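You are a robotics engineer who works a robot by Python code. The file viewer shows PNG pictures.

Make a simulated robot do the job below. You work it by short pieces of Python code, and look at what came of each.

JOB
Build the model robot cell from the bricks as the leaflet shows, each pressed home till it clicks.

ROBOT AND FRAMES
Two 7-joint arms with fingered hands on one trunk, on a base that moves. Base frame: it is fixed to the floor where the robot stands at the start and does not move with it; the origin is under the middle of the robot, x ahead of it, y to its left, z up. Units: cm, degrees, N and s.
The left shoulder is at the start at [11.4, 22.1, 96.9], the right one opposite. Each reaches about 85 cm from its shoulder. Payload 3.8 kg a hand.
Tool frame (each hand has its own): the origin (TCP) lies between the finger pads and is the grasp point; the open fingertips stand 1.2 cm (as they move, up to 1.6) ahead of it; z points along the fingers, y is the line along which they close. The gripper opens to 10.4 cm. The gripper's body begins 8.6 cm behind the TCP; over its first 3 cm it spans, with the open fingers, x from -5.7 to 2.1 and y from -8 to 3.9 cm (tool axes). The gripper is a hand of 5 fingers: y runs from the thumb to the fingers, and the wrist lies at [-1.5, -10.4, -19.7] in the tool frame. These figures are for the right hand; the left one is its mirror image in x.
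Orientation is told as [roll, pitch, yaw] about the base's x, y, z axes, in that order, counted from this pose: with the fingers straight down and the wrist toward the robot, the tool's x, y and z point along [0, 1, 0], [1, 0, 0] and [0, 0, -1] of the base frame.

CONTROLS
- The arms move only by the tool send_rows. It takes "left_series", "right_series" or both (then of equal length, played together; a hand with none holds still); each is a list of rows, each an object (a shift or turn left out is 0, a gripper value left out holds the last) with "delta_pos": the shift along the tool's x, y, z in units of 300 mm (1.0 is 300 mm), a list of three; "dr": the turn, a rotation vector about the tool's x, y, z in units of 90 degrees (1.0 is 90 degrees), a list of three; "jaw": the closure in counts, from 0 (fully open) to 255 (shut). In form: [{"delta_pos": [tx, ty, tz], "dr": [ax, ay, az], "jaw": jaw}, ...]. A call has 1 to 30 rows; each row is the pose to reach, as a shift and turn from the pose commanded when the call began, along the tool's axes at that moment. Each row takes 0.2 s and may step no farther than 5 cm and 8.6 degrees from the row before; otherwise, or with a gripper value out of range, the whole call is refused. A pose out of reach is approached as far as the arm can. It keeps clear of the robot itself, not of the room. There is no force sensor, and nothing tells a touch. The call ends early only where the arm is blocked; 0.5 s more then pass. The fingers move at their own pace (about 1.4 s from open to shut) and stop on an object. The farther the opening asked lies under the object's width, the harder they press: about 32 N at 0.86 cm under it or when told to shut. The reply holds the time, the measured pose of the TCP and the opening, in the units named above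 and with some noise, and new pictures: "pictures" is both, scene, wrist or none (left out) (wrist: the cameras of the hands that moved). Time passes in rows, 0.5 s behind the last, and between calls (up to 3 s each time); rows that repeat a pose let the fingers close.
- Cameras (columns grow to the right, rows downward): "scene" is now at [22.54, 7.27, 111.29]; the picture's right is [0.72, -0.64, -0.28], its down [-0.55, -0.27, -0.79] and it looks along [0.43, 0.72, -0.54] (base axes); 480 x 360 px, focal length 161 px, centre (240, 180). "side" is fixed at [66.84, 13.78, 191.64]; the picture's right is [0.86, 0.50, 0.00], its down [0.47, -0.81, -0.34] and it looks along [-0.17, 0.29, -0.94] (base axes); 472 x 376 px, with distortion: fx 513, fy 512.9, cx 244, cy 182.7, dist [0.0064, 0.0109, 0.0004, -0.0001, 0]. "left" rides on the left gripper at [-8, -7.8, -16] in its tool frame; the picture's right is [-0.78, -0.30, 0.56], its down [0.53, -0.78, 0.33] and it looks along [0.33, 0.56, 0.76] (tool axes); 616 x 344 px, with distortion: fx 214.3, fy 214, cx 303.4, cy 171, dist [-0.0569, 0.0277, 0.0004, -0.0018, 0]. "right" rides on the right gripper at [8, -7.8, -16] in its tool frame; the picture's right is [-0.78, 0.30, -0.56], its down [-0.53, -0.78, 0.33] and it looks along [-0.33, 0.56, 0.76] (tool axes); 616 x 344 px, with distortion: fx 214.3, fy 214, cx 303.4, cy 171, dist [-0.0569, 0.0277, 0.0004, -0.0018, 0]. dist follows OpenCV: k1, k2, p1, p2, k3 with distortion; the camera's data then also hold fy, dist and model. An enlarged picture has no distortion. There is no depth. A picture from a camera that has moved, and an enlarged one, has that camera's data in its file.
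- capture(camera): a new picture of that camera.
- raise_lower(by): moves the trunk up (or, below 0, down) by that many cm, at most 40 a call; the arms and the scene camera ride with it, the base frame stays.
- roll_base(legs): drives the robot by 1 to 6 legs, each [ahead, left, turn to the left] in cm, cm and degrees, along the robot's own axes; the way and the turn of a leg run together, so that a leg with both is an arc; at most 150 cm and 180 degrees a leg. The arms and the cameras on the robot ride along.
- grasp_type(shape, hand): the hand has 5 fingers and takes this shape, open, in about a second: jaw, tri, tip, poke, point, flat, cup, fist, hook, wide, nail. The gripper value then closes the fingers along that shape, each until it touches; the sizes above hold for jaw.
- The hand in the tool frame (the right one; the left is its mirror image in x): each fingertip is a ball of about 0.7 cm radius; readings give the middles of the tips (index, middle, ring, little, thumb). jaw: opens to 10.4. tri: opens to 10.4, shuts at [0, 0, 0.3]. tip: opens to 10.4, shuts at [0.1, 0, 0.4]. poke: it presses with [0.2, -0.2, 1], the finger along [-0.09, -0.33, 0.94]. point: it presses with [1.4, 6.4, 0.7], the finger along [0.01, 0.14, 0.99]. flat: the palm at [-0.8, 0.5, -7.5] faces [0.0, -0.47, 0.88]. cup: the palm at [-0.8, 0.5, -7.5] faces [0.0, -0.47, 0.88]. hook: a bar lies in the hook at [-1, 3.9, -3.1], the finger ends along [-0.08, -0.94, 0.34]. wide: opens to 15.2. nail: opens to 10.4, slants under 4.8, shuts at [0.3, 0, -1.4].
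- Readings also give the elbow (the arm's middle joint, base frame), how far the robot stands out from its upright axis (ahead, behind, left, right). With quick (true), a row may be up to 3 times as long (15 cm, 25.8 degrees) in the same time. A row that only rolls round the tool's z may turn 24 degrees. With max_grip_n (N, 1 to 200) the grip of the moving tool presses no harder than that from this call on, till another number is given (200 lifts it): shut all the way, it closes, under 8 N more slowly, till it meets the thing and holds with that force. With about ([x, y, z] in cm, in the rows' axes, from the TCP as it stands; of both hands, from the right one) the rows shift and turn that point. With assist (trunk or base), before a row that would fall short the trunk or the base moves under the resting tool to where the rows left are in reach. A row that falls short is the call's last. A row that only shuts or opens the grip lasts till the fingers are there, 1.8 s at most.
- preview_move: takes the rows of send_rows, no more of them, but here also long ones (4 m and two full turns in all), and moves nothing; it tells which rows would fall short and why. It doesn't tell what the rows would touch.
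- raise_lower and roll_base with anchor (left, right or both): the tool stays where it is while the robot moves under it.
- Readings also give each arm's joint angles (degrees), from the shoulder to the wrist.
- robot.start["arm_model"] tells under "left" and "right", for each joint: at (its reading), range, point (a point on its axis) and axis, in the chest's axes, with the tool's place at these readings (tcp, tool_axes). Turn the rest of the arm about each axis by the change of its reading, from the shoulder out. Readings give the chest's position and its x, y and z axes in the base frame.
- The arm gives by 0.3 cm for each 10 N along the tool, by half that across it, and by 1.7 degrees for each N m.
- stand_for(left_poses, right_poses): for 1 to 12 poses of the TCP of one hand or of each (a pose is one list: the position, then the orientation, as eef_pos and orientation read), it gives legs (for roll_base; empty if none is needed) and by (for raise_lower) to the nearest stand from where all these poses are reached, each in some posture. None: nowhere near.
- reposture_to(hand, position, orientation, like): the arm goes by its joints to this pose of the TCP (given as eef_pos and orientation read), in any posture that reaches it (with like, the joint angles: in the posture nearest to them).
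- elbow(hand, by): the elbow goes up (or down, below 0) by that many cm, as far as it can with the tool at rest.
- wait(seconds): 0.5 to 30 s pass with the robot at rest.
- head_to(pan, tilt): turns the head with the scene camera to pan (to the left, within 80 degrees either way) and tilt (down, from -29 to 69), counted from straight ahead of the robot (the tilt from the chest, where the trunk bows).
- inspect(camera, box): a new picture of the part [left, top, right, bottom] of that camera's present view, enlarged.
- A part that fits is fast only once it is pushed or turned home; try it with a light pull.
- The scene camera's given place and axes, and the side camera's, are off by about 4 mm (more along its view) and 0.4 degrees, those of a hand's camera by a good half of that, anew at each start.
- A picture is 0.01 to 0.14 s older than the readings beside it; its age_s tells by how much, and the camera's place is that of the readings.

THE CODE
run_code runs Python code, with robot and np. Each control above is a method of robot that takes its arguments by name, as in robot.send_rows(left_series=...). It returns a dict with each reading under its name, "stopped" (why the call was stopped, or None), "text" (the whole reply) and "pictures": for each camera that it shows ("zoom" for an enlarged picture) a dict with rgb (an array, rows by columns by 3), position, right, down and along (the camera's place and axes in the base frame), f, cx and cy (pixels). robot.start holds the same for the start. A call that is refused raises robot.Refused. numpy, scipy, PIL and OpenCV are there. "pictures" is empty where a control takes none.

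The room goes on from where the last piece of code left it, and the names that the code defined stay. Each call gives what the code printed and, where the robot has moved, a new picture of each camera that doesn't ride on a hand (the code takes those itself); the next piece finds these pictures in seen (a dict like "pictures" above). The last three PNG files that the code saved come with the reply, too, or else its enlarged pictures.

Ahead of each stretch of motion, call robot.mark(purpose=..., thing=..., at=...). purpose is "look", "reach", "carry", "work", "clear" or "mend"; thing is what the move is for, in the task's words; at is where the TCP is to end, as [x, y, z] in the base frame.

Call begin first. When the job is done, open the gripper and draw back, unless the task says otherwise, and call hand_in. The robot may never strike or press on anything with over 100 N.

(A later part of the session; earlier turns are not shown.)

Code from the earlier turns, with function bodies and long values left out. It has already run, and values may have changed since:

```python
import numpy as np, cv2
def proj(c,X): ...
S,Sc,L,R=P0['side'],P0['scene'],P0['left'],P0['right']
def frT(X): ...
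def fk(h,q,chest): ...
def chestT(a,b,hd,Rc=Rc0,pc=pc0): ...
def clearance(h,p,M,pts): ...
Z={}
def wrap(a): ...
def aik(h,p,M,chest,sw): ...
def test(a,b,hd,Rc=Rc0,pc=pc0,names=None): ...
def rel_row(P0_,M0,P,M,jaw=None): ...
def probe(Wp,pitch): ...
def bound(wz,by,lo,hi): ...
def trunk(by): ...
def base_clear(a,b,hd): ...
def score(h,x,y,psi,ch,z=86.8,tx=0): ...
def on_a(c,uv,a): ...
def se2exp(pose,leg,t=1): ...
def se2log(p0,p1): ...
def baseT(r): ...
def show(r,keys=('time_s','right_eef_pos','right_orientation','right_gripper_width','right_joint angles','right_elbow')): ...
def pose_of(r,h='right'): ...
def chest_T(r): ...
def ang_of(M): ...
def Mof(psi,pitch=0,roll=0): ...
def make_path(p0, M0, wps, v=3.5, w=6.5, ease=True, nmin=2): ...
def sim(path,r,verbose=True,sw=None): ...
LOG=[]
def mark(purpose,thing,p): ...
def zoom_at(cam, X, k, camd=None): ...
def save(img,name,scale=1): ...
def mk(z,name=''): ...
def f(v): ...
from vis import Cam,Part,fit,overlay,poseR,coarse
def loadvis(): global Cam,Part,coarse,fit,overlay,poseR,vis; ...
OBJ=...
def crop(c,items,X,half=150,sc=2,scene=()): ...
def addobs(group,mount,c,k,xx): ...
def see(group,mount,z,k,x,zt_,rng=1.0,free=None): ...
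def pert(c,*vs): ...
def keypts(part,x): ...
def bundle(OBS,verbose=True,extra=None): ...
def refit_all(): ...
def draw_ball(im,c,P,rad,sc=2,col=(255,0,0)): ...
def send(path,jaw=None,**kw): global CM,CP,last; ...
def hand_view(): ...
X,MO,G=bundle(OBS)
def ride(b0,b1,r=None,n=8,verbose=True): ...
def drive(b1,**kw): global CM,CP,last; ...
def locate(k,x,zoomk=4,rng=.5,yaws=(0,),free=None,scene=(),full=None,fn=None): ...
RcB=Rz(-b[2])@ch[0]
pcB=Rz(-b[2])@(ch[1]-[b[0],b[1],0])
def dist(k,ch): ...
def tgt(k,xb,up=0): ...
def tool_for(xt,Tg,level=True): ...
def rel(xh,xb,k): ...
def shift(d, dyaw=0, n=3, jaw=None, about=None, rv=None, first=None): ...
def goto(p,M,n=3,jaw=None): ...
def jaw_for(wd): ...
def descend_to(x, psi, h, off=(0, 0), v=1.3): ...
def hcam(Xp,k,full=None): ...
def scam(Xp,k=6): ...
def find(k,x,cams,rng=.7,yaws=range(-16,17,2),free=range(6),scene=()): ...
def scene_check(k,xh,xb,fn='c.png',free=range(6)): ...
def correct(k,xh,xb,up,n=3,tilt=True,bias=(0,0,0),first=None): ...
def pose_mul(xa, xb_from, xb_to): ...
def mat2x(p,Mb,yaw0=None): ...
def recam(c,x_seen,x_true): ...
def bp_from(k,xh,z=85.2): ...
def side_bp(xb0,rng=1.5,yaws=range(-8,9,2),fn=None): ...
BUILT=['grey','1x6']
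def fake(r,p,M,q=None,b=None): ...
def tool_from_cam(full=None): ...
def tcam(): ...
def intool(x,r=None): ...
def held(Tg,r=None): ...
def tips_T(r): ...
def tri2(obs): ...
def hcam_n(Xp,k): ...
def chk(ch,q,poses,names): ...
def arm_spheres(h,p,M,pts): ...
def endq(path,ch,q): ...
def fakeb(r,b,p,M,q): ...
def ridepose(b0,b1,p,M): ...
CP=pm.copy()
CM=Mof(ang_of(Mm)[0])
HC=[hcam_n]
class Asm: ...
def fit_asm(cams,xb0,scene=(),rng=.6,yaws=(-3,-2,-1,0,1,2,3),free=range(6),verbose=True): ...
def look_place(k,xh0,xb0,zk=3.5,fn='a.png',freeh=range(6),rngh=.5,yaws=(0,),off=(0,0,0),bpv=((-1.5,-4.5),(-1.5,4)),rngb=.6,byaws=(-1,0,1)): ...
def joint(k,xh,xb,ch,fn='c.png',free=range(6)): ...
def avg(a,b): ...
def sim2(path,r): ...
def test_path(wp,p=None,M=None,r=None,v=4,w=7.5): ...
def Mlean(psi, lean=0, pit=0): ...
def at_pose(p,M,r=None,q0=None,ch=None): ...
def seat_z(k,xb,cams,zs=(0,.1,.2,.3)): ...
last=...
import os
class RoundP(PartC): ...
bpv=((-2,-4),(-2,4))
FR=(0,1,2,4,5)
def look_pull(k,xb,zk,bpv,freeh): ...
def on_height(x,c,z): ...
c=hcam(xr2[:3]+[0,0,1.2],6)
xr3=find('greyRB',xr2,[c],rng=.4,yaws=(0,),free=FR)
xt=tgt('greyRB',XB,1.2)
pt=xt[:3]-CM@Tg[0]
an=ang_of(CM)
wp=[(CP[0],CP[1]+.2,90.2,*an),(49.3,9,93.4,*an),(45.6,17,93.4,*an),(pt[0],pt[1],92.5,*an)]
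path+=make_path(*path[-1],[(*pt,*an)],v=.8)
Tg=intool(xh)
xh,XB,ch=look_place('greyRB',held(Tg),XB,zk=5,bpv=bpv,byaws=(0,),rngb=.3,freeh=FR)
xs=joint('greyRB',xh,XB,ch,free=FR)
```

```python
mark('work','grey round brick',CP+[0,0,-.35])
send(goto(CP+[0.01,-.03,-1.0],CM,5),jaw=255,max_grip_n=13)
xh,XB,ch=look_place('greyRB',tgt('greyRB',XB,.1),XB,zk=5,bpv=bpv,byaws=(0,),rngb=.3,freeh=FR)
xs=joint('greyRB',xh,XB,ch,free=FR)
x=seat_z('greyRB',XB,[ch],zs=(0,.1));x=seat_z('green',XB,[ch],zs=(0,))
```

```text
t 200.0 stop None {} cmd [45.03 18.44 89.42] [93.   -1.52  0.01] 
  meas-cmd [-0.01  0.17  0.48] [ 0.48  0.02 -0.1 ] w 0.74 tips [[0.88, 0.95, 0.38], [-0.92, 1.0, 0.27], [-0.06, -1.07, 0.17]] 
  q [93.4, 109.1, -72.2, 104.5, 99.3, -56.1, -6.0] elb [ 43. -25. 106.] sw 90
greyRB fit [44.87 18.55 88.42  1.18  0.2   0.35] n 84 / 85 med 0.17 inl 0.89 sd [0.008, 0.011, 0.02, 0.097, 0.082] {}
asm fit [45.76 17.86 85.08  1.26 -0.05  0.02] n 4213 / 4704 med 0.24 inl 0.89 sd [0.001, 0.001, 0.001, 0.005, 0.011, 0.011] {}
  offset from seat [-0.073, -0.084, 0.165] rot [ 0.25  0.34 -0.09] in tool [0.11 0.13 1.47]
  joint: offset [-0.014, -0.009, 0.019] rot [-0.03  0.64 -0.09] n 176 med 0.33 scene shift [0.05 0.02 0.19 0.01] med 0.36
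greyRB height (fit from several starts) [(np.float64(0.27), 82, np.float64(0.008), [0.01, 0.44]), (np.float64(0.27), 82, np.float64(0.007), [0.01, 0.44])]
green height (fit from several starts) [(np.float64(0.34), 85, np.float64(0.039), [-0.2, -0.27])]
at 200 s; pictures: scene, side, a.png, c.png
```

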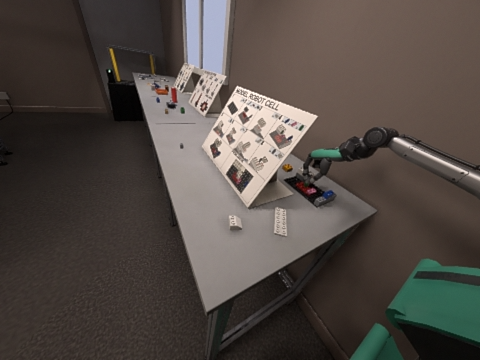

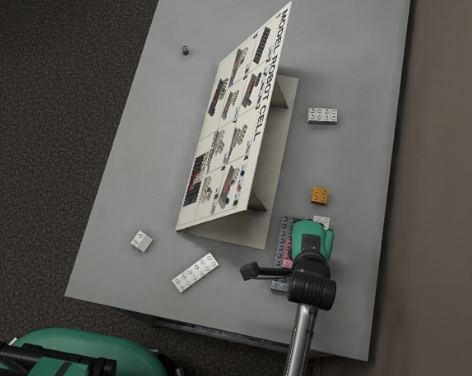

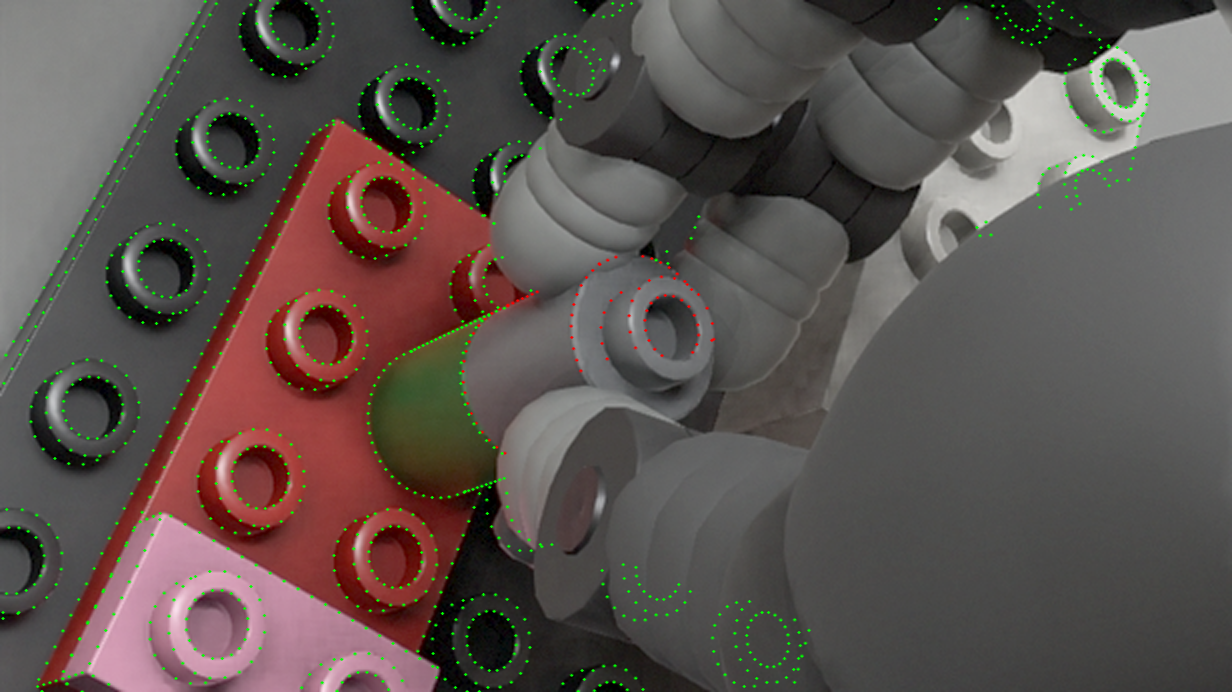

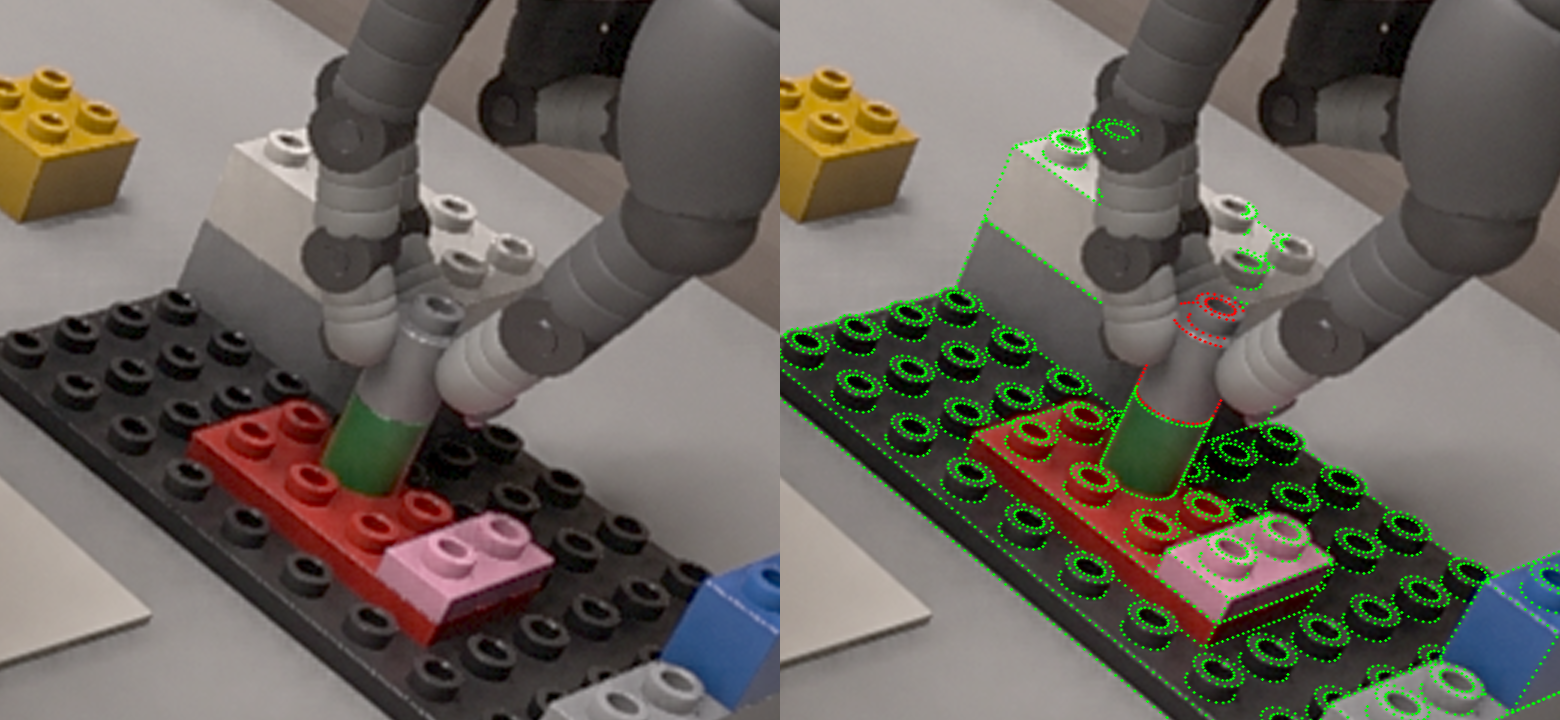

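```python
pm,Mm=pose_of(last)
mark('work','grey round brick',pm+[0,0,.25])
pe=np.array([CP[0],CP[1]+.04,pm[2]+.32])
send([(CP+[0,0,-.1],CM)]+goto(pe,CM,3))
XB2=look_pull('greyRB',XB,5,bpv,FR)
x=seat_z('green',XB2,[hcam(tgt('green',XB2,1)[:3],5)],zs=(0,))
```

```text
t 201.2 stop None {} cmd [45.03 18.48 90.22] [93.   -1.52  0.01] 
  meas-cmd [-0.07 -0.02  0.01] [-0.12 -0.01 -0.1 ] w 0.7 tips [[0.88, 0.95, 0.38], [-0.96, 0.95, 0.39], [-0.1, -1.13, 0.21]] 
  q [93.4, 108.9, -71.7, 104.4, 99.4, -56.9, -6.0] elb [ 43. -25. 106.] sw 90
plate [45.82 17.9  85.19  1.27 -0.05 -0.01] med 0.23
greyRB height (fit from several starts) [(np.float64(0.27), 80, np.float64(0.018), [0.14, 0.44]), (np.float64(0.27), 80, np.float64(0.018), [0.15, 0.44])]
green height (fit from several starts) [(np.float64(0.34), 91, np.float64(0.04), [-0.24, -0.17])]
at 201 s; pictures: scene, side, a.png
```

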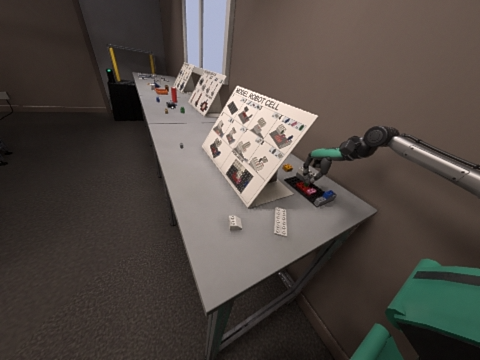

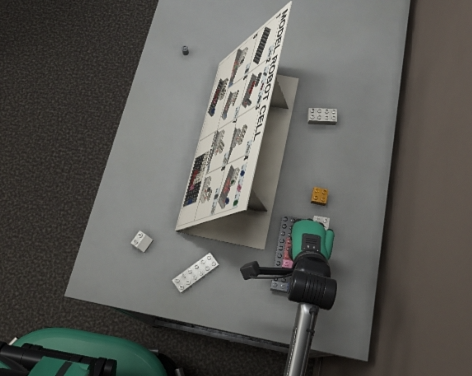

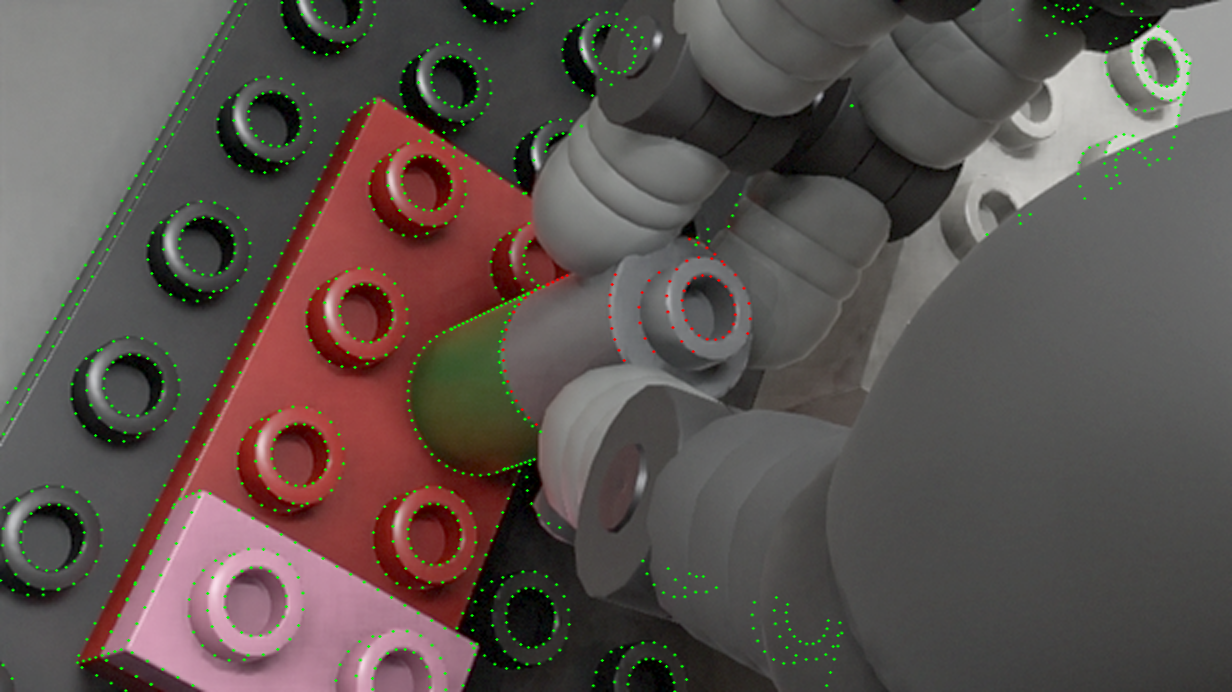

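```python
send(goto(CP+[0,0,.2],CM,2))
XB2=look_pull('greyRB',XB,5,bpv,FR)
x=seat_z('green',XB2,[hcam(tgt('green',XB2,1)[:3],5)],zs=(0,))
```

```text
t 201.9 stop None {} cmd [45.03 18.48 90.42] [93.   -1.52  0.01] 
  meas-cmd [ 0.02 -0.04 -0.06] [-0.12 -0.01 -0.1 ] w 0.69 tips [[0.88, 0.95, 0.38], [-0.96, 0.95, 0.39], [-0.1, -1.13, 0.21]] 
  q [93.4, 108.8, -71.3, 104.2, 99.4, -57.3, -6.0] elb [ 43. -25. 106.] sw 89
plate [45.64 17.85 85.47  1.24 -1.06  1.42] med 0.25
greyRB height (fit from several starts) [(np.float64(0.32), 86, np.float64(0.016), [0.19, 0.49]), (np.float64(0.32), 86, np.float64(0.01), [0.17, 0.47])]
green height (fit from several starts) [(np.float64(0.35), 90, np.float64(0.047), [-0.22, -0.28])]
at 202 s; pictures: scene, side, a.png
```

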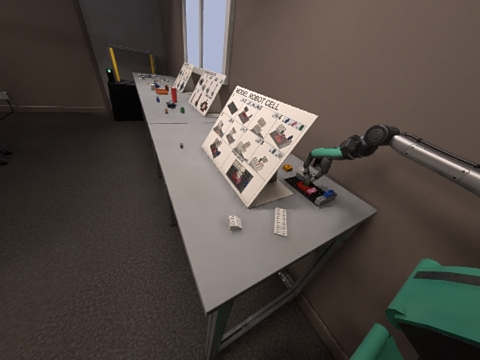

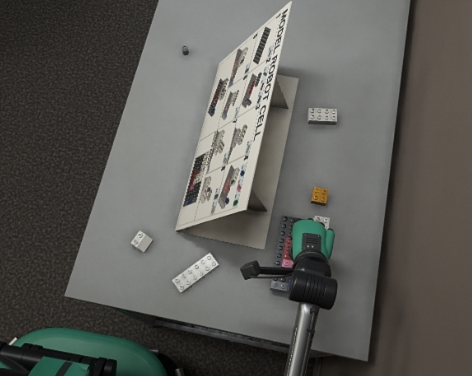

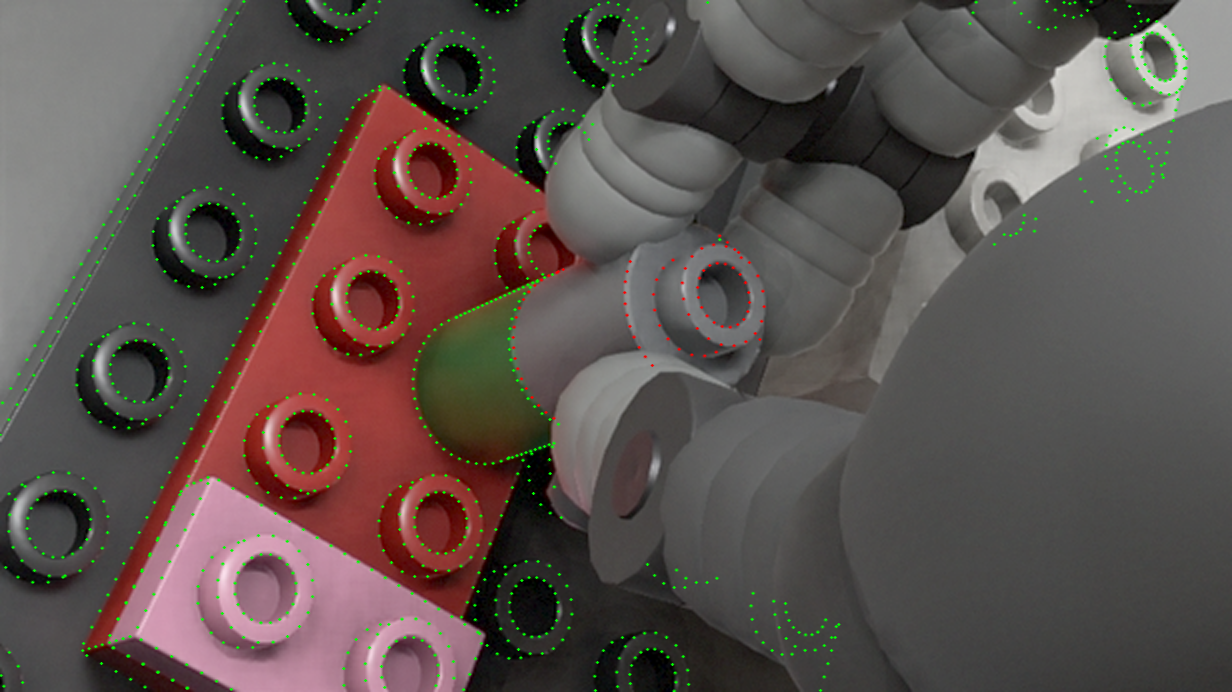

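```python
BUILT.append('greyRB');XB=np.r_[45.75,17.87,85.2,1.25,0,0]
print(baseT(last),chest_T(last),chestT(*baseT(last),RcB,pcB))
def famc(p,M,ch,sws=range(50,181,10)):
    out=[]
    for sw in sws:
        so=[s_ for s_ in aik('right',np.array(p,float),M,ch,sw) if s_[0][5]<0 and s_[0][0]>-30]
        if so:
            qq,mg,pts=so[0];c=clearance('right',np.array(p,float),M,pts);out.append((sw,mg,c,qq))
    return out
def showfam(n,p,M,ch):
    d=np.linalg.norm(np.array(p)+M@Z['right']['wt']-ch[0]@Z['right']['S']-ch[1])
    print('  ',n,'d%.0f'%d,' '.join('%d:m%.0f,w%.0f,l%.0f'%(sw,mg,c[0],c[2]) for sw,mg,c,qq in famc(p,M,ch)))
tw=tgt('w26',XB);tB=tgt('whiteB',XB);print(tw,tB)
PO={'w26pick':((25.55,10.12,84.2),Mof(138.6)),'w26place':((tw[0],tw[1],tw[2]-.85),Mof(181.3)),'w26press':((tw[0],tw[1]+1.6,91.7),Mof(91)),'wBpick':((45.6,50.6,86.85),Mof(98.8)),'wBplace':((tB[0],tB[1],92),Mof(91.3))}
for st in [tuple(baseT(last)),(-2,-28.7,88),(3,-28.5,85),(9,-29,87),(15.5,-29.3,87.5)]:
    ch=chestT(*st,RcB,pcB);print(st,'base clear %.1f'%base_clear(*st))
    for n,(p,M) in PO.items():showfam(n,p,M,ch)
```

```text
[ -7.63 -28.92  91.3 ] (array([[-0.03, -1.  , -0.01],
       [ 0.96, -0.03,  0.27],
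       [-0.27,  0.  ,  0.96]]), array([ -7.81, -23.71, 104.94])) (array([[-0.02, -1.  , -0.01],
       [ 0.96, -0.02,  0.27],
       [-0.27, -0.  ,  0.96]]), array([ -7.86, -23.87, 104.99]))
[48.88 21.14 89.67  1.25  0.    0.  ] [ 47.35  17.9   90.3  -88.75   0.     0.  ]
(np.float64(-7.625222242483185), np.float64(-28.915305389235293), np.float64(91.3)) base clear 3.8
   w26pick d31 50:m13,w21,l3 60:m13,w19,l3 70:m13,w17,l3 80:m13,w16,l3 90:m13,w16,l3 100:m13,w16,l3 110:m13,w17,l3 120:m13,w19,l3 130:m9,w21,l3
   w26place d62 100:m0,w1,l9 110:m1,w1,l9 120:m2,w1,l9 130:m3,w1,l9
   w26press d49 50:m29,w8,l5 60:m35,w8,l5 70:m42,w8,l5 80:m48,w8,l5 90:m48,w8,l5 100:m42,w8,l5 110:m35,w8,l5 120:m29,w8,l5 130:m19,w8,l5 140:m4,w8,l5
   wBpick d69 
   wBplace d45 50:m26,w10,l7 60:m33,w10,l7 70:m27,w10,l7 80:m42,w10,l7 90:m39,w10,l7 100:m35,w10,l7 110:m29,w10,l7 120:m23,w10,l7 130:m17,w10,l7 140:m3,w10,l7
(-2, -28.7, 88) base clear 4.1
   w26pick d29 50:m8,w15,l3 60:m8,w12,l3 70:m8,w10,l3 80:m8,w9,l3 90:m8,w9,l3 100:m8,w9,l3 110:m8,w10,l3 120:m8,w12,l3 130:m8,w15,l3 150:m0,w21,l3
   w26place d59 70:m3,w1,l9 80:m7,w1,l9 90:m10,w1,l9 100:m13,w1,l9 110:m15,w1,l9 120:m1,w1,l9
   w26press d45 50:m27,w8,l5 60:m34,w8,l5 70:m41,w8,l5 80:m43,w8,l5 90:m46,w8,l5 100:m43,w8,l5 110:m35,w8,l5 120:m28,w8,l5 130:m20,w8,l5 140:m12,w8,l5
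   wBpick d67 
   wBplace d41 50:m25,w10,l7 60:m32,w10,l7 70:m35,w9,l7 80:m35,w9,l7 90:m35,w9,l7 100:m35,w10,l7 110:m31,w10,l7 120:m23,w10,l7 130:m16,w10,l7 140:m9,w10,l7
(3, -28.5, 85) base clear 3.5
   w26pick d27 50:m5,w9,l3 60:m5,w7,l3 70:m5,w5,l3 80:m5,w4,l3 90:m5,w3,l3 100:m5,w4,l3 110:m5,w5,l3 120:m5,w7,l3 130:m5,w9,l3 140:m4,w13,l3
   w26place d56 60:m3,w1,l9 70:m8,w1,l9 80:m12,w1,l9 90:m17,w1,l9 100:m20,w1,l9 110:m15,w1,l9 120:m0,w1,l9
   w26press d43 50:m26,w6,l5 60:m32,w5,l5 70:m40,w4,l5 80:m40,w3,l5 90:m40,w3,l5 100:m40,w4,l5 110:m35,w5,l5 120:m27,w7,l5 130:m18,w8,l5 140:m10,w8,l5 150:m2,w8,l5
   wBpick d66 
   wBplace d38 50:m23,w6,l7 60:m28,w5,l7 70:m28,w4,l7 80:m28,w3,l7 90:m28,w4,l7 100:m28,w4,l7 110:m28,w6,l7 120:m24,w8,l7 130:m16,w10,l7 140:m7,w10,l7
(9, -29, 87) base clear 3.8
   w26pick d26 50:m2,w5,l3 60:m2,w2,l3 70:m2,w-0,l3 80:m2,w-2,l3 90:m2,w-2,l3 100:m2,w-2,l3 110:m2,w-0,l3 120:m2,w2,l3 130:m2,w5,l3 140:m2,w8,l3
   w26place d52 50:m2,w1,l9 60:m8,w1,l9 70:m13,w0,l9 80:m18,w-0,l9 90:m23,w-0,l9 100:m26,w0,l9 110:m8,w1,l9 120:m9,w1,l9
   w26press d39 50:m23,w1,l5 60:m30,w-1,l5 70:m31,w-2,l5 80:m31,w-2,l5 90:m31,w-2,l5 100:m31,w-1,l5 110:m31,w-0,l5 120:m26,w2,l5 130:m17,w4,l5 140:m8,w7,l5
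   wBpick d64 
   wBplace d35 50:m19,w1,l7 60:m21,w-1,l7 70:m21,w-2,l7 80:m21,w-2,l7 90:m21,w-2,l7 100:m21,w-1,l7 110:m21,w0,l7 120:m21,w2,l7 130:m15,w5,l7 140:m6,w8,l7
(15.5, -29.3, 87.5) base clear 3.9
   w26pick d26 50:m2,w0,l3 60:m2,w-2,l3 70:m2,w-4,l3 80:m2,w-6,l3 90:m2,w-6,l3 100:m2,w-6,l3 110:m2,w-4,l3 120:m2,w-2,l3 130:m2,w0,l3 140:m2,w4,l3
   w26place d49 50:m6,w-3,l9 60:m13,w-4,l9 70:m19,w-6,l9 80:m24,w-6,l9 90:m30,w-6,l9 100:m26,w-6,l9 110:m9,w-5,l9 120:m9,w-4,l9
   w26press d37 50:m19,w-4,l5 60:m25,w-6,l5 70:m25,w-7,l5 80:m25,w-8,l5 90:m25,w-8,l5 100:m25,w-8,l5 110:m25,w-6,l5 120:m25,w-4,l5 130:m16,w-2,l5 140:m7,w1,l5
   wBpick d63 
   wBplace d32 50:m15,w-4,l7 60:m15,w-7,l7 70:m15,w-8,l7 80:m15,w-9,l7 90:m15,w-9,l7 100:m15,w-8,l7 110:m15,w-6,l7 120:m15,w-4,l7 130:m15,w-1,l7 140:m5,w2,l7
at 202 s; pictures: none, as the robot has not moved
```

```python
import glob
fs=sorted(glob.glob('*'),key=os.path.getmtime);print(len(fs),fs[:10],fs[-10:],os.getcwd())
print([ (round(o['time_s'],1),list(o['pictures'].keys())) for cp,cm,o in LOG if o['pictures']][:40])
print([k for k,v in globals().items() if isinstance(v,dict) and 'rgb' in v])
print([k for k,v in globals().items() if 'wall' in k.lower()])
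```

```text
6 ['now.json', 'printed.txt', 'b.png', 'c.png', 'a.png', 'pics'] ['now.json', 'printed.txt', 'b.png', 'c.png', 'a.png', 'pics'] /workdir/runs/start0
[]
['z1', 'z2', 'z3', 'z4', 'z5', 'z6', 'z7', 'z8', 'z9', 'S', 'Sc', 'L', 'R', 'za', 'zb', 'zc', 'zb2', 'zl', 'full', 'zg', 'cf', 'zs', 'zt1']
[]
at 202 s; pictures: none, as the robot has not moved
```

```python
fs=sorted(glob.glob('pics/*side*.png'),key=os.path.getmtime);print(len(fs),fs[-24:])
print([(round(o['time_s'],1),cp.round(1).tolist()) for cp,cm,o in LOG[-26:]])
```

```text
84 ['pics/288_side.png', 'pics/506_side.png', 'pics/817_side.png', 'pics/084_side.png', 'pics/366_side.png', 'pics/844_side.png', 'pics/412_side.png', 'pics/349_side.png', 'pics/316_side.png', 'pics/548_side.png', 'pics/612_side.png', 'pics/912_side.png', 'pics/481_side.png', 'pics/139_side.png', 'pics/588_side.png', 'pics/212_side.png', 'pics/379_side.png', 'pics/632_side.png', 'pics/627_side.png', 'pics/158_side.png', 'pics/000_side.png', 'pics/266_side.png', 'pics/182_side.png', 'pics/542_side.png']
[(162.1, [44.5, 15.5, 86.8]), (163.3, [44.5, 15.4, 86.3]), (164.3, [44.4, 15.4, 85.9]), (165.5, [44.4, 15.5, 85.0]), (167.0, [44.4, 15.5, 85.9]), (168.6, [44.4, 15.5, 85.6]), (170.6, [45.3, 16.8, 93.2]), (174.4, [58.5, 25.2, 90.6]), (175.8, [58.3, 25.2, 87.0]), (177.3, [58.3, 25.2, 87.0]), (180.6, [45.0, 18.6, 89.4]), (181.7, [44.9, 18.6, 88.9]), (182.8, [45.0, 18.6, 88.5]), (183.9, [45.0, 18.6, 88.4]), (184.9, [45.0, 18.6, 87.6]), (185.5, [45.0, 18.6, 87.3]), (186.6, [45.0, 18.6, 88.2]), (188.2, [45.0, 18.6, 88.2]), (190.7, [50.5, 3.7, 90.6]), (193.5, [50.5, 3.7, 87.0]), (197.1, [45.1, 18.7, 91.3]), (198.0, [45.0, 18.5, 90.9]), (198.8, [45.0, 18.5, 90.4]), (200.0, [45.0, 18.4, 89.4]), (201.2, [45.0, 18.5, 90.2]), (201.9, [45.0, 18.5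, 90.4])]
at 202 s; pictures: none, as the robot has not moved
```

```python
from PIL import Image
import cv2
fs=sorted(glob.glob('pics/*_side.png'));nums=[int(os.path.basename(f)[:3]) for f in fs]
f_=[f for f,n in zip(fs,nums) if n<709][-1];print(f_)
im=np.array(Image.open(f_).convert('RGB'))
o=[o for cp,cm,o in LOG if abs(o['time_s']-167.0)<.2][0]
p,M=pose_of(o);pts=fk('right',o['right_joint angles'],chest_T(o))[2];Xs,rs=arm_spheres('right',p,M,pts)
sc=6;big=cv2.resize(im,None,fx=sc,fy=sc,interpolation=cv2.INTER_CUBIC)
for x,r in list(zip(Xs,rs))[12:]:
    uv=proj(S,frT(x))[0];dd=(frT(x)-np.array(S['position']))@np.array(S['along'])
    cv2.circle(big,(int((uv[0]+.5)*sc),int((uv[1]+.5)*sc)),int(r*513/dd*sc),(255,0,0),1)
for a_ in (58,60,62,64.3):
    uv=proj(S,frT(np.array([[a_,5,105.5],[a_,30,105.5]])))
    cv2.line(big,tuple(((uv[0]+.5)*sc).astype(int).tolist()),tuple(((uv[1]+.5)*sc).astype(int).tolist()),(0,255,0),1)
print(pts[3:].round(1))
save((255*(big[180*sc:330*sc,250*sc:460*sc]/255.)**.6).astype(np.uint8),'a.png')
```

```text
pics/707_side.png
[[ 42.7 -12.4 104.2]
 [ 48.5  -3.2 104.5]
 [ 54.7  18.2 105.6]
 [ 51.4  17.8 101.2]]
at 202 s; pictures: a.png
```

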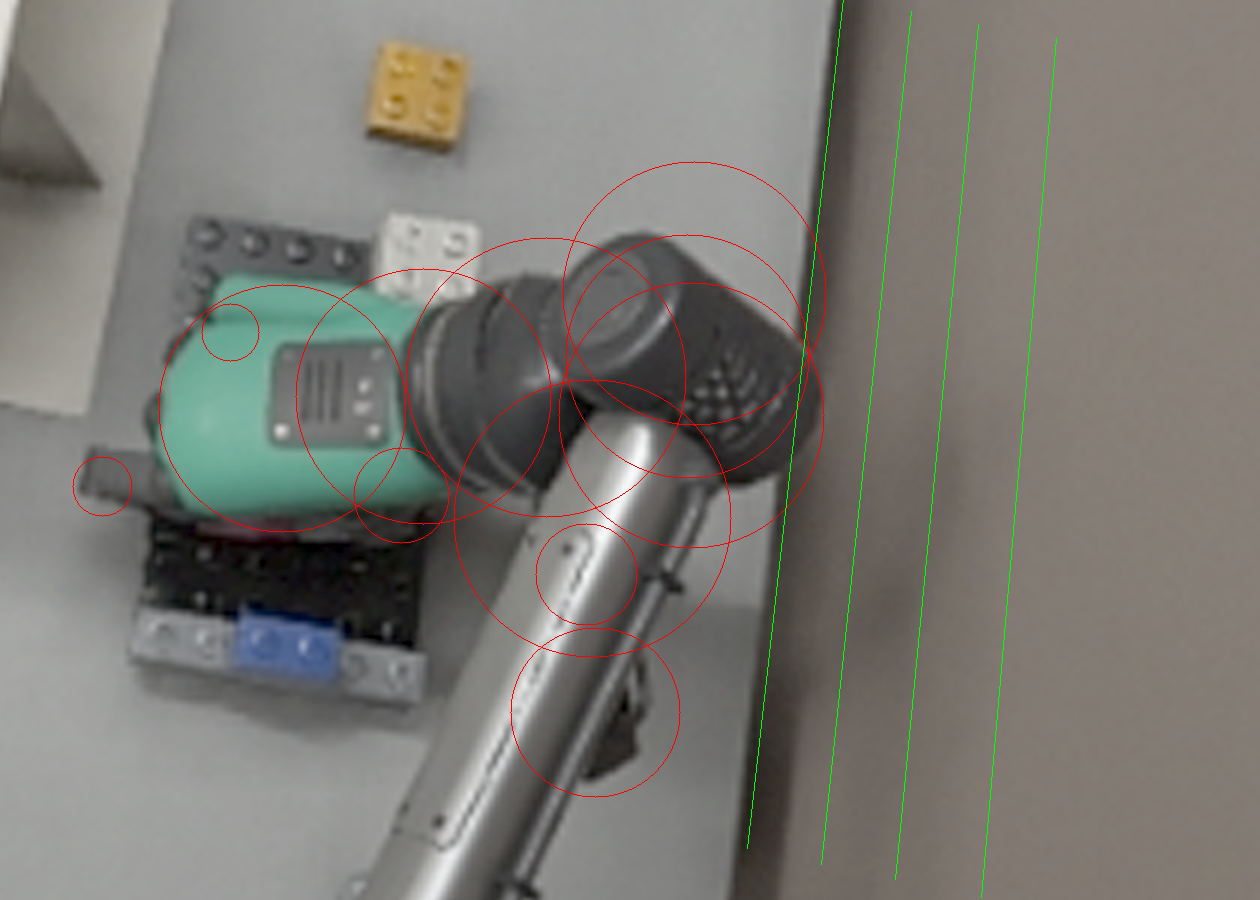

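```python
ch=chest_T(last)
for sh in [(0,0),(-1.4,-1.5),(-1.4,-2.5),(-1.4,-3)]:
    xb=XB+[sh[0],sh[1],0,0,0,0];tw=tgt('w26',xb)
    print(sh)
    for dz in (0,3):
        p=np.array([tw[0],tw[1],tw[2]-.85+dz])
        showfam('w26place',p,Mof(181.3),ch)
    print([ (sw,qq.round(0).tolist()) for sw,mg,c,qq in famc(p-[0,0,3],Mof(181.3),ch,(85,100))])
z=zoom_at('side',np.array([40,20,85.2]),6,S);c=pert(mk(z),MO['side'])
im=cv2.resize(z['rgb'],None,fx=3,fy=3,interpolation=cv2.INTER_CUBIC)
for a_ in (38,39,40,41):
    uv=proj(z,frT(np.array([[a_,14,85.2],[a_,28,85.2]])));cv2.line(im,tuple(((uv[0]+.5)*3).astype(int).tolist()),tuple(((uv[1]+.5)*3).astype(int).tolist()),(0,255,0),1)
save(im,'a.png');save(hand_view()['rgb'],'b.png',2)
```

```text
(0, 0)
   w26place d62 90:m0,w1,l9 100:m2,w1,l9 110:m3,w1,l9 120:m4,w1,l9
   w26place d62 
[(100, [119.0, 60.0, -110.0, 24.0, 132.0, -113.0, -120.0])]
(-1.4, -1.5)
   w26place d60 80:m2,w3,l9 90:m5,w3,l9 100:m8,w3,l9 110:m10,w3,l9
   w26place d60 90:m2,w3,l10 100:m5,w3,l10 110:m7,w3,l10
[(85, [113.0, 71.0, -90.0, 43.0, 122.0, -111.0, -110.0]), (100, [129.0, 70.0, -120.0, 43.0, 135.0, -107.0, -113.0])]
(-1.4, -2.5)
   w26place d59 80:m3,w3,l9 90:m6,w3,l9 100:m9,w3,l9 110:m5,w3,l9 130:m4,w3,l9
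   w26place d60 80:m0,w3,l11 90:m3,w3,l11 100:m6,w3,l11 110:m2,w3,l11 120:m10,w3,l11 130:m3,w3,l11
[(85, [113.0, 74.0, -91.0, 47.0, 122.0, -111.0, -108.0]), (100, [134.0, 72.0, -124.0, 47.0, 135.0, -106.0, -112.0])]
(-1.4, -3)
   w26place d59 80:m3,w3,l9 90:m6,w3,l9 100:m9,w3,l9 110:m2,w3,l9 120:m12,w3,l9 130:m4,w3,l9
   w26place d59 80:m0,w3,l11 90:m3,w3,l11 100:m6,w3,l11 110:m9,w3,l11 120:m11,w3,l11 130:m3,w3,l11 180:m7,w3,l9
[(85, [113.0, 76.0, -91.0, 49.0, 122.0, -110.0, -108.0]), (100, [137.0, 73.0, -127.0, 49.0, 135.0, -106.0, -112.0])]
at 202 s; pictures: a.png, b.png
```

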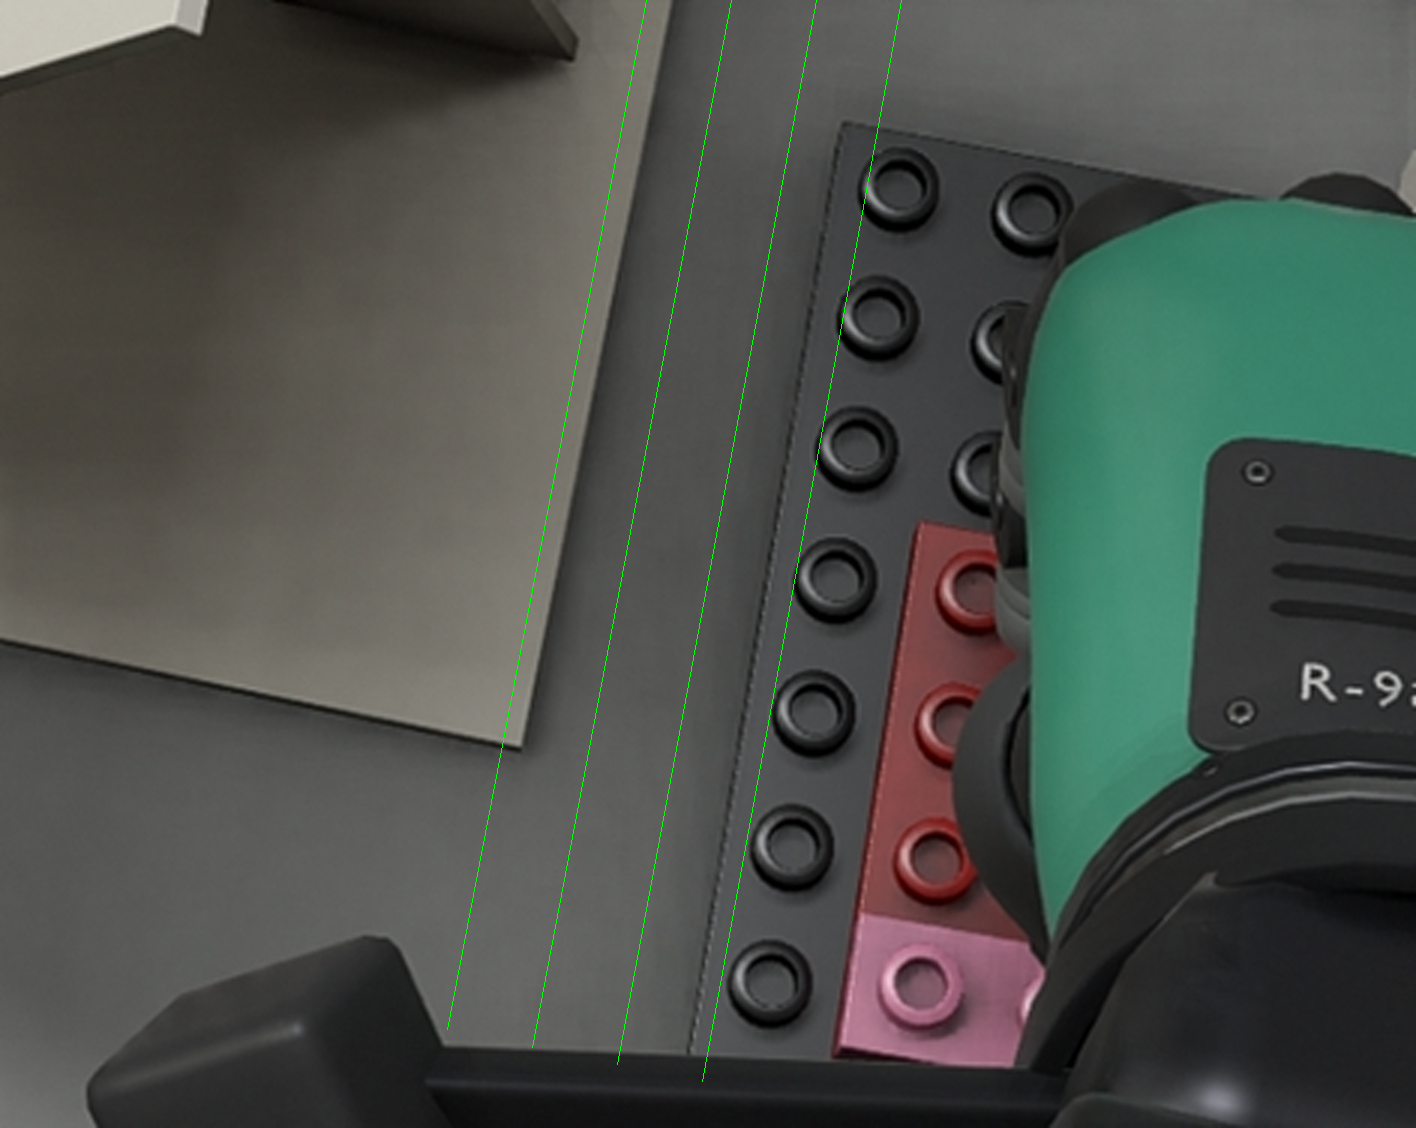

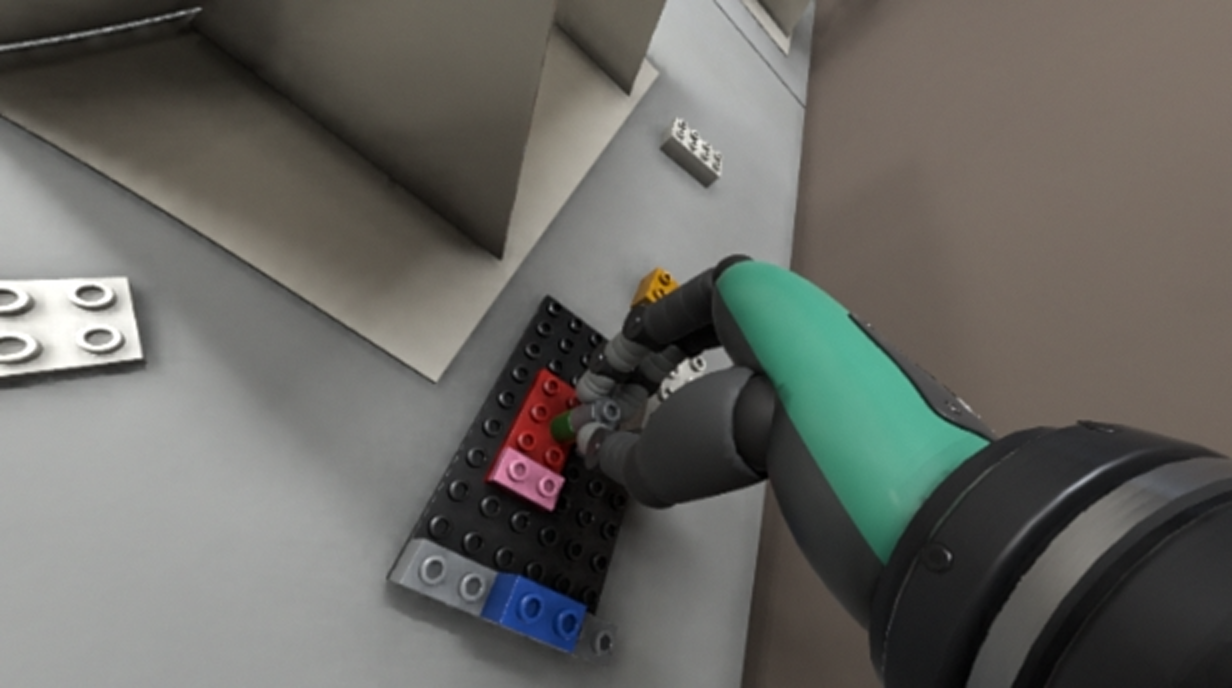

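```python
mark('carry','model on its base plate',CP+[-1.5,0,-.3])
p0=CP.copy()
path=[(p0+[-x,0,0],CM) for x in (.25,.65,1.1,1.4,1.5)]+[(p0+[-1.5,0,-.28],CM)]
send(path)
XB=XB+[-1.5,0,0,0,0,0]
c_=[hcam(XB[:3]+[dx,dy,1],3.5) for dx,dy in ((-2,-4),(-2,4),(-1,0))]
xb2,info=fit_asm(c_,XB,rng=.7,yaws=range(-8,9,1))
chh=hcam(tgt('greyRB',xb2,.5)[:3],5)
x=seat_z('greyRB',xb2,[chh],zs=(0,));x=seat_z('green',xb2,[chh],zs=(0,))
save(overlay(c_[2],[(Asm(BUILT),xb2)]),'a.png')
```

```text
t 203.6 stop None {} cmd [43.53 18.48 90.14] [93.   -1.52  0.01] 
  meas-cmd [-0.06  0.13  0.05] [0.08 0.1  0.  ] w 0.75 tips [[0.88, 0.95, 0.38], [-0.9, 1.0, 0.24], [0.0, -1.21, 0.38]] 
  q [92.8, 109.2, -71.1, 107.2, 97.9, -56.5, -2.8] elb [ 43. -25. 107.] sw 90
asm fit [44.2  18.07 85.34  1.56 -0.07  0.67] n 5140 / 5574 med 0.23 inl 0.90 sd [0.001, 0.001, 0.001, 0.004, 0.01, 0.01] {}
greyRB height (fit from several starts) [(np.float64(0.3), 82, np.float64(0.01), [0.11, 0.37])]
green height (fit from several starts) [(np.float64(0.29), 65, np.float64(0.041), [-0.43, -0.2])]
at 204 s; pictures: scene, side, a.png
```

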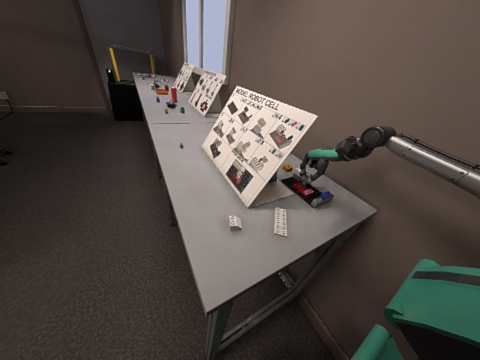

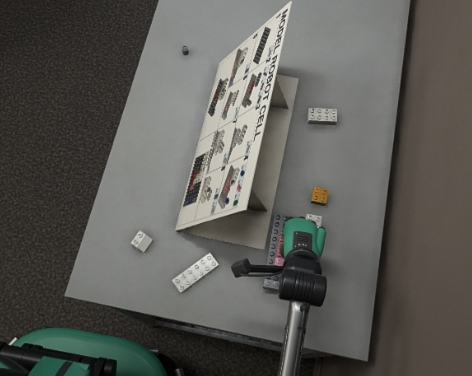

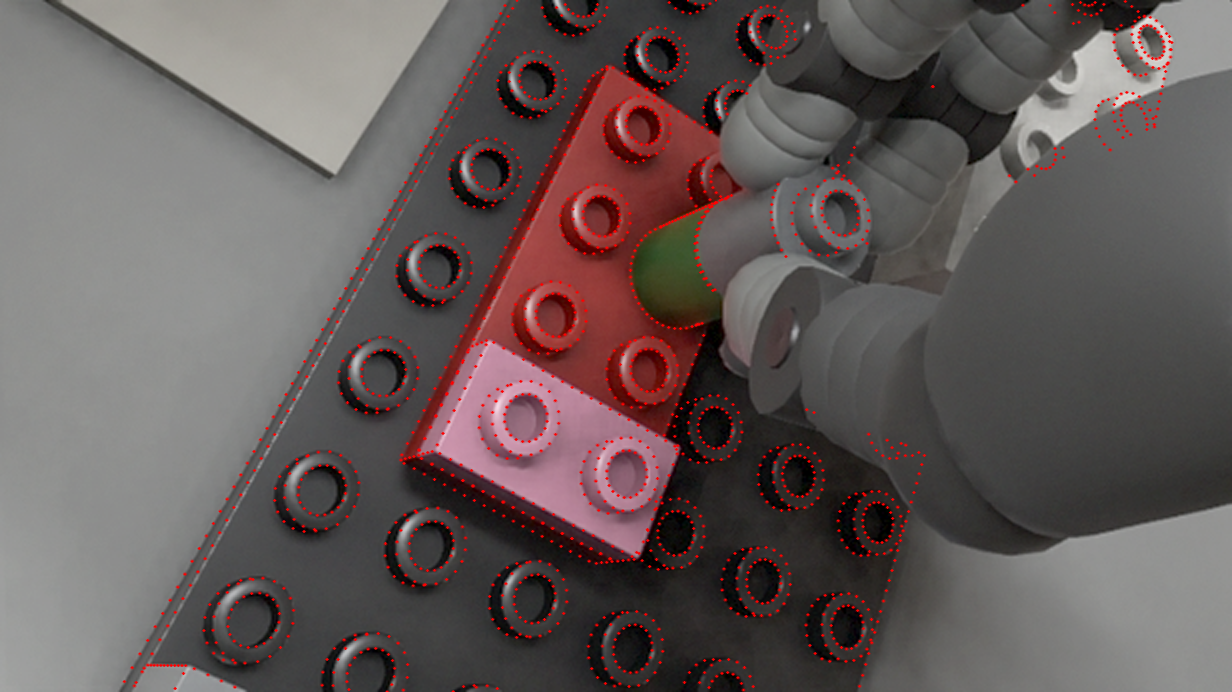

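```python
XB=np.r_[44.25,18.05,85.2,1.55,0,0]
xq=X['w26'];psq=xq[3]+180
M=Mof(psq);pq=xq[:3]+[0,0,.4]-M@[.17,0,-1.43]+[0,0,3.5];print(pq)
mark('clear','grey round brick',CP+[0,0,3.5])
send([(CP+[0,0,-.06],CM),(CP+[0,0,-.06],CM)],jaw=[255,jaw_for(2.7)])
pathA=make_path(CP,CM,[(CP[0],CP[1],92.6,93),(41.5,14,94.3,106)],v=2.6)
pathB=make_path(*pathA[-1],[(34,9.5,93.5,126),(pq[0]+.8,pq[1]-.1,90.6,psq-1),(*pq,psq)],v=3.0)
o=sim2(pathA+pathB,last);print(len(pathA),len(pathB),o)
send(pathA)
if o[0].min()>2.3 and o[3]<.1:
    mark('reach','white 2x6 plate',pq-[0,0,3.5])
    last=robot.grasp_type(shape='nail',hand='right');HC[0]=hcam_n
    jl=list(np.linspace(40,158,4));jl+=[158]*(len(pathB)-4)
    send(pathB,jaw=jl,max_grip_n=200)
    c=hcam_n(xq[:3]+[0,0,.6],2.8)
    xq1=find('w26',xq,[c],rng=.8,yaws=range(-4,5,2),free=(0,1,2,3))
    print(intool(xq1)[0],tips_T(last)[[0,4]])
    save(overlay(c,[(OBJ['w26'][0],xq1)]),'a.png')
```

```text
[25.66 10.25 87.69]
t 205.1 stop None {} cmd [43.53 18.48 90.08] [93.   -1.52  0.01] 
  meas-cmd [-0.01  0.04 -0.02] [-0.12  0.09 -0.1 ] w 2.52 tips [[0.82, 2.03, 0.48], [-0.88, 1.86, 0.28], [0.0, -1.98, 0.35]] 
  q [92.8, 109.3, -71.2, 107.1, 98.1, -56.4, -3.1] elb [ 43. -25. 106.] sw 90
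5 9 (array([12.9, 18.2,  2.2]), array([ 93., 108., -77., 105.,  98., -70., -34.]), array([102., 119., -66., 131., 120., -60.,  -3.]), np.float64(0.02))
t 206.6 stop None {} cmd [41.5 14.  94.3] [106.   0.   0.] 
  meas-cmd [ 0.08 -0.04 -0.02] [-0.03  0.1   0.1 ] w 2.52 tips [[0.91, 1.89, 0.36], [-0.88, 1.86, 0.28], [0.0, -1.98, 0.35]] 
  q [96.6, 113.9, -67.0, 109.4, 109.8, -67.1, -18.3] elb [ 42. -27. 106.] sw 86
at 207 s; pictures: scene, side
```

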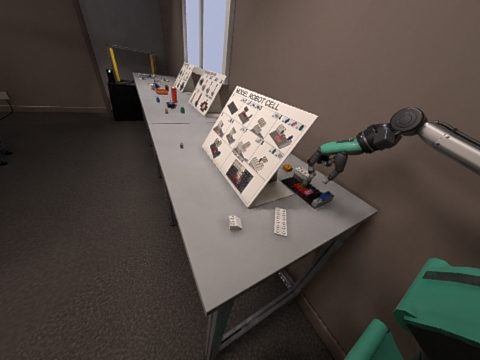

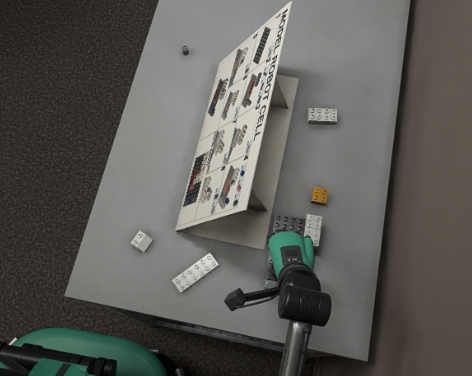

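```python
pathB=make_path(CP,CM,[(35,8.8,92.8,124),(pq[0]+1.5,pq[1]-.9,89.6,psq-2),(*pq,psq)],v=3.0)
o=sim2(pathB,last);print(len(pathB),o);sim(pathB,last)
if o[0].min()>2.2 and o[3]<.1:
    mark('reach','white 2x6 plate',pq-[0,0,3.5])
    last=robot.grasp_type(shape='nail',hand='right');HC[0]=hcam_n
    jl=list(np.linspace(40,158,4));jl+=[158]*(len(pathB)-4)
    send(pathB,jaw=jl,max_grip_n=200)
    c=hcam_n(xq[:3]+[0,0,.6],2.8)
    xq1=find('w26',xq,[c],rng=.8,yaws=range(-4,5,2),free=(0,1,2,3))
    print(intool(xq1)[0],tips_T(last)[[0,4]])
    save(overlay(c,[(OBJ['w26'][0],xq1)]),'a.png')
```

```text
9 (array([13.3, 18.2,  2.2]), array([ 97., 114., -77., 111., 112., -69., -35.]), array([101., 121., -68., 131., 120., -61., -21.]), np.float64(0.02))
0 [40.6 12.9 94.2] [109.   0.   0.] q [ 97. 116. -68. 111. 112. -68. -21.] e0.0 sw86 elb [ 42. -28. 106.] [13.3 19.   7.8]
1 [38.9 10.9 93.8] [114.   0.   0.] q [ 99. 119. -69. 115. 115. -68. -26.] e0.0 sw86 elb [ 41. -30. 106.] [14.3 19.   7.1]
2 [36.9  9.3 93.3] [120.   0.   0.] q [100. 121. -71. 119. 118. -69. -30.] e0.0 sw86 elb [ 41. -31. 106.] [15.5 19.   6.1]
3 [34.5  8.8 92.7] [125.   0.   0.] q [101. 121. -72. 122. 119. -69. -33.] e0.0 sw87 elb [ 41. -31. 106.] [17.3 19.   5.2]
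4 [32.   8.9 91.9] [129.   0.   0.] q [101. 120. -73. 125. 120. -68. -34.] e0.0 sw87 elb [ 41. -31. 106.] [17.1 19.   4.3]
5 [29.5  9.  90.9] [133.   0.   0.] q [101. 118. -74. 128. 119. -66. -34.] e0.0 sw88 elb [ 42. -30. 106.] [16.8 19.   3.9]
6 [27.3  9.3 89.7] [136.   0.   0.] q [100. 117. -75. 130. 118. -64. -34.] e0.0 sw89 elb [ 42. -29. 106.] [16.4 19.   3.2]
7 [26.1  9.9 88.4] [138.   0.   0.] q [ 99. 115. -77. 131. 117. -62. -34.] e0.0 sw90 elb [ 42. -28. 106.] [16.1 18.8  2.6]
8 [25.7 10.2 87.7] [139.   0.   0.] q [ 98. 114. -77. 131. 116. -61. -35.] e0.0 sw91 elb [ 42. -27. 106.] [16.  18.2  2.2]
at 207 s; pictures: none, as the robot has not moved
```

```python
mark('reach','white 2x6 plate',pq-[0,0,3.5])
last=robot.grasp_type(shape='nail',hand='right');HC[0]=hcam_n
jl=list(np.linspace(40,158,4));jl+=[158]*(len(pathB)-4)
send(pathB,jaw=jl,max_grip_n=200)
c=hcam_n(xq[:3]+[0,0,.6],2.8)
xq1=find('w26',xq,[c],rng=.8,yaws=range(-4,5,2),free=(0,1,2,3))
print(intool(xq1)[0],tips_T(last)[[0,4]])
save(overlay(c,[(OBJ['w26'][0],xq1)]),'a.png')
save(zoom_at('scene',np.array([26,13,93]),3)['rgb'],'b.png',2)
```

```text
t 209.8 stop None {} cmd [25.66 10.25 87.69] [138.57   0.     0.  ] 
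  meas-cmd [-0.2   0.02  0.13] [-0.08  0.21 -0.17] w 4.05 tips [[0.12, 2.71, -1.4], [-0.94, -0.38, -4.7], [0.19, -2.81, -1.43]] 
  q [98.2, 113.8, -77.1, 131.0, 116.1, -60.6, -34.0] elb [ 42. -28. 106.] sw 91
w26 fit [ 25.47  10.2   85.19 -41.44   0.     0.  ] n 626 / 689 med 0.11 inl 0.97 sd [0.001, 0.002, 0.003, 0.009] {}
[ 0.09 -0.09  2.59] [[23.38 12.04 89.19]
 [27.46  8.33 89.2 ]]
at 210 s; pictures: scene, side, a.png, b.png
```

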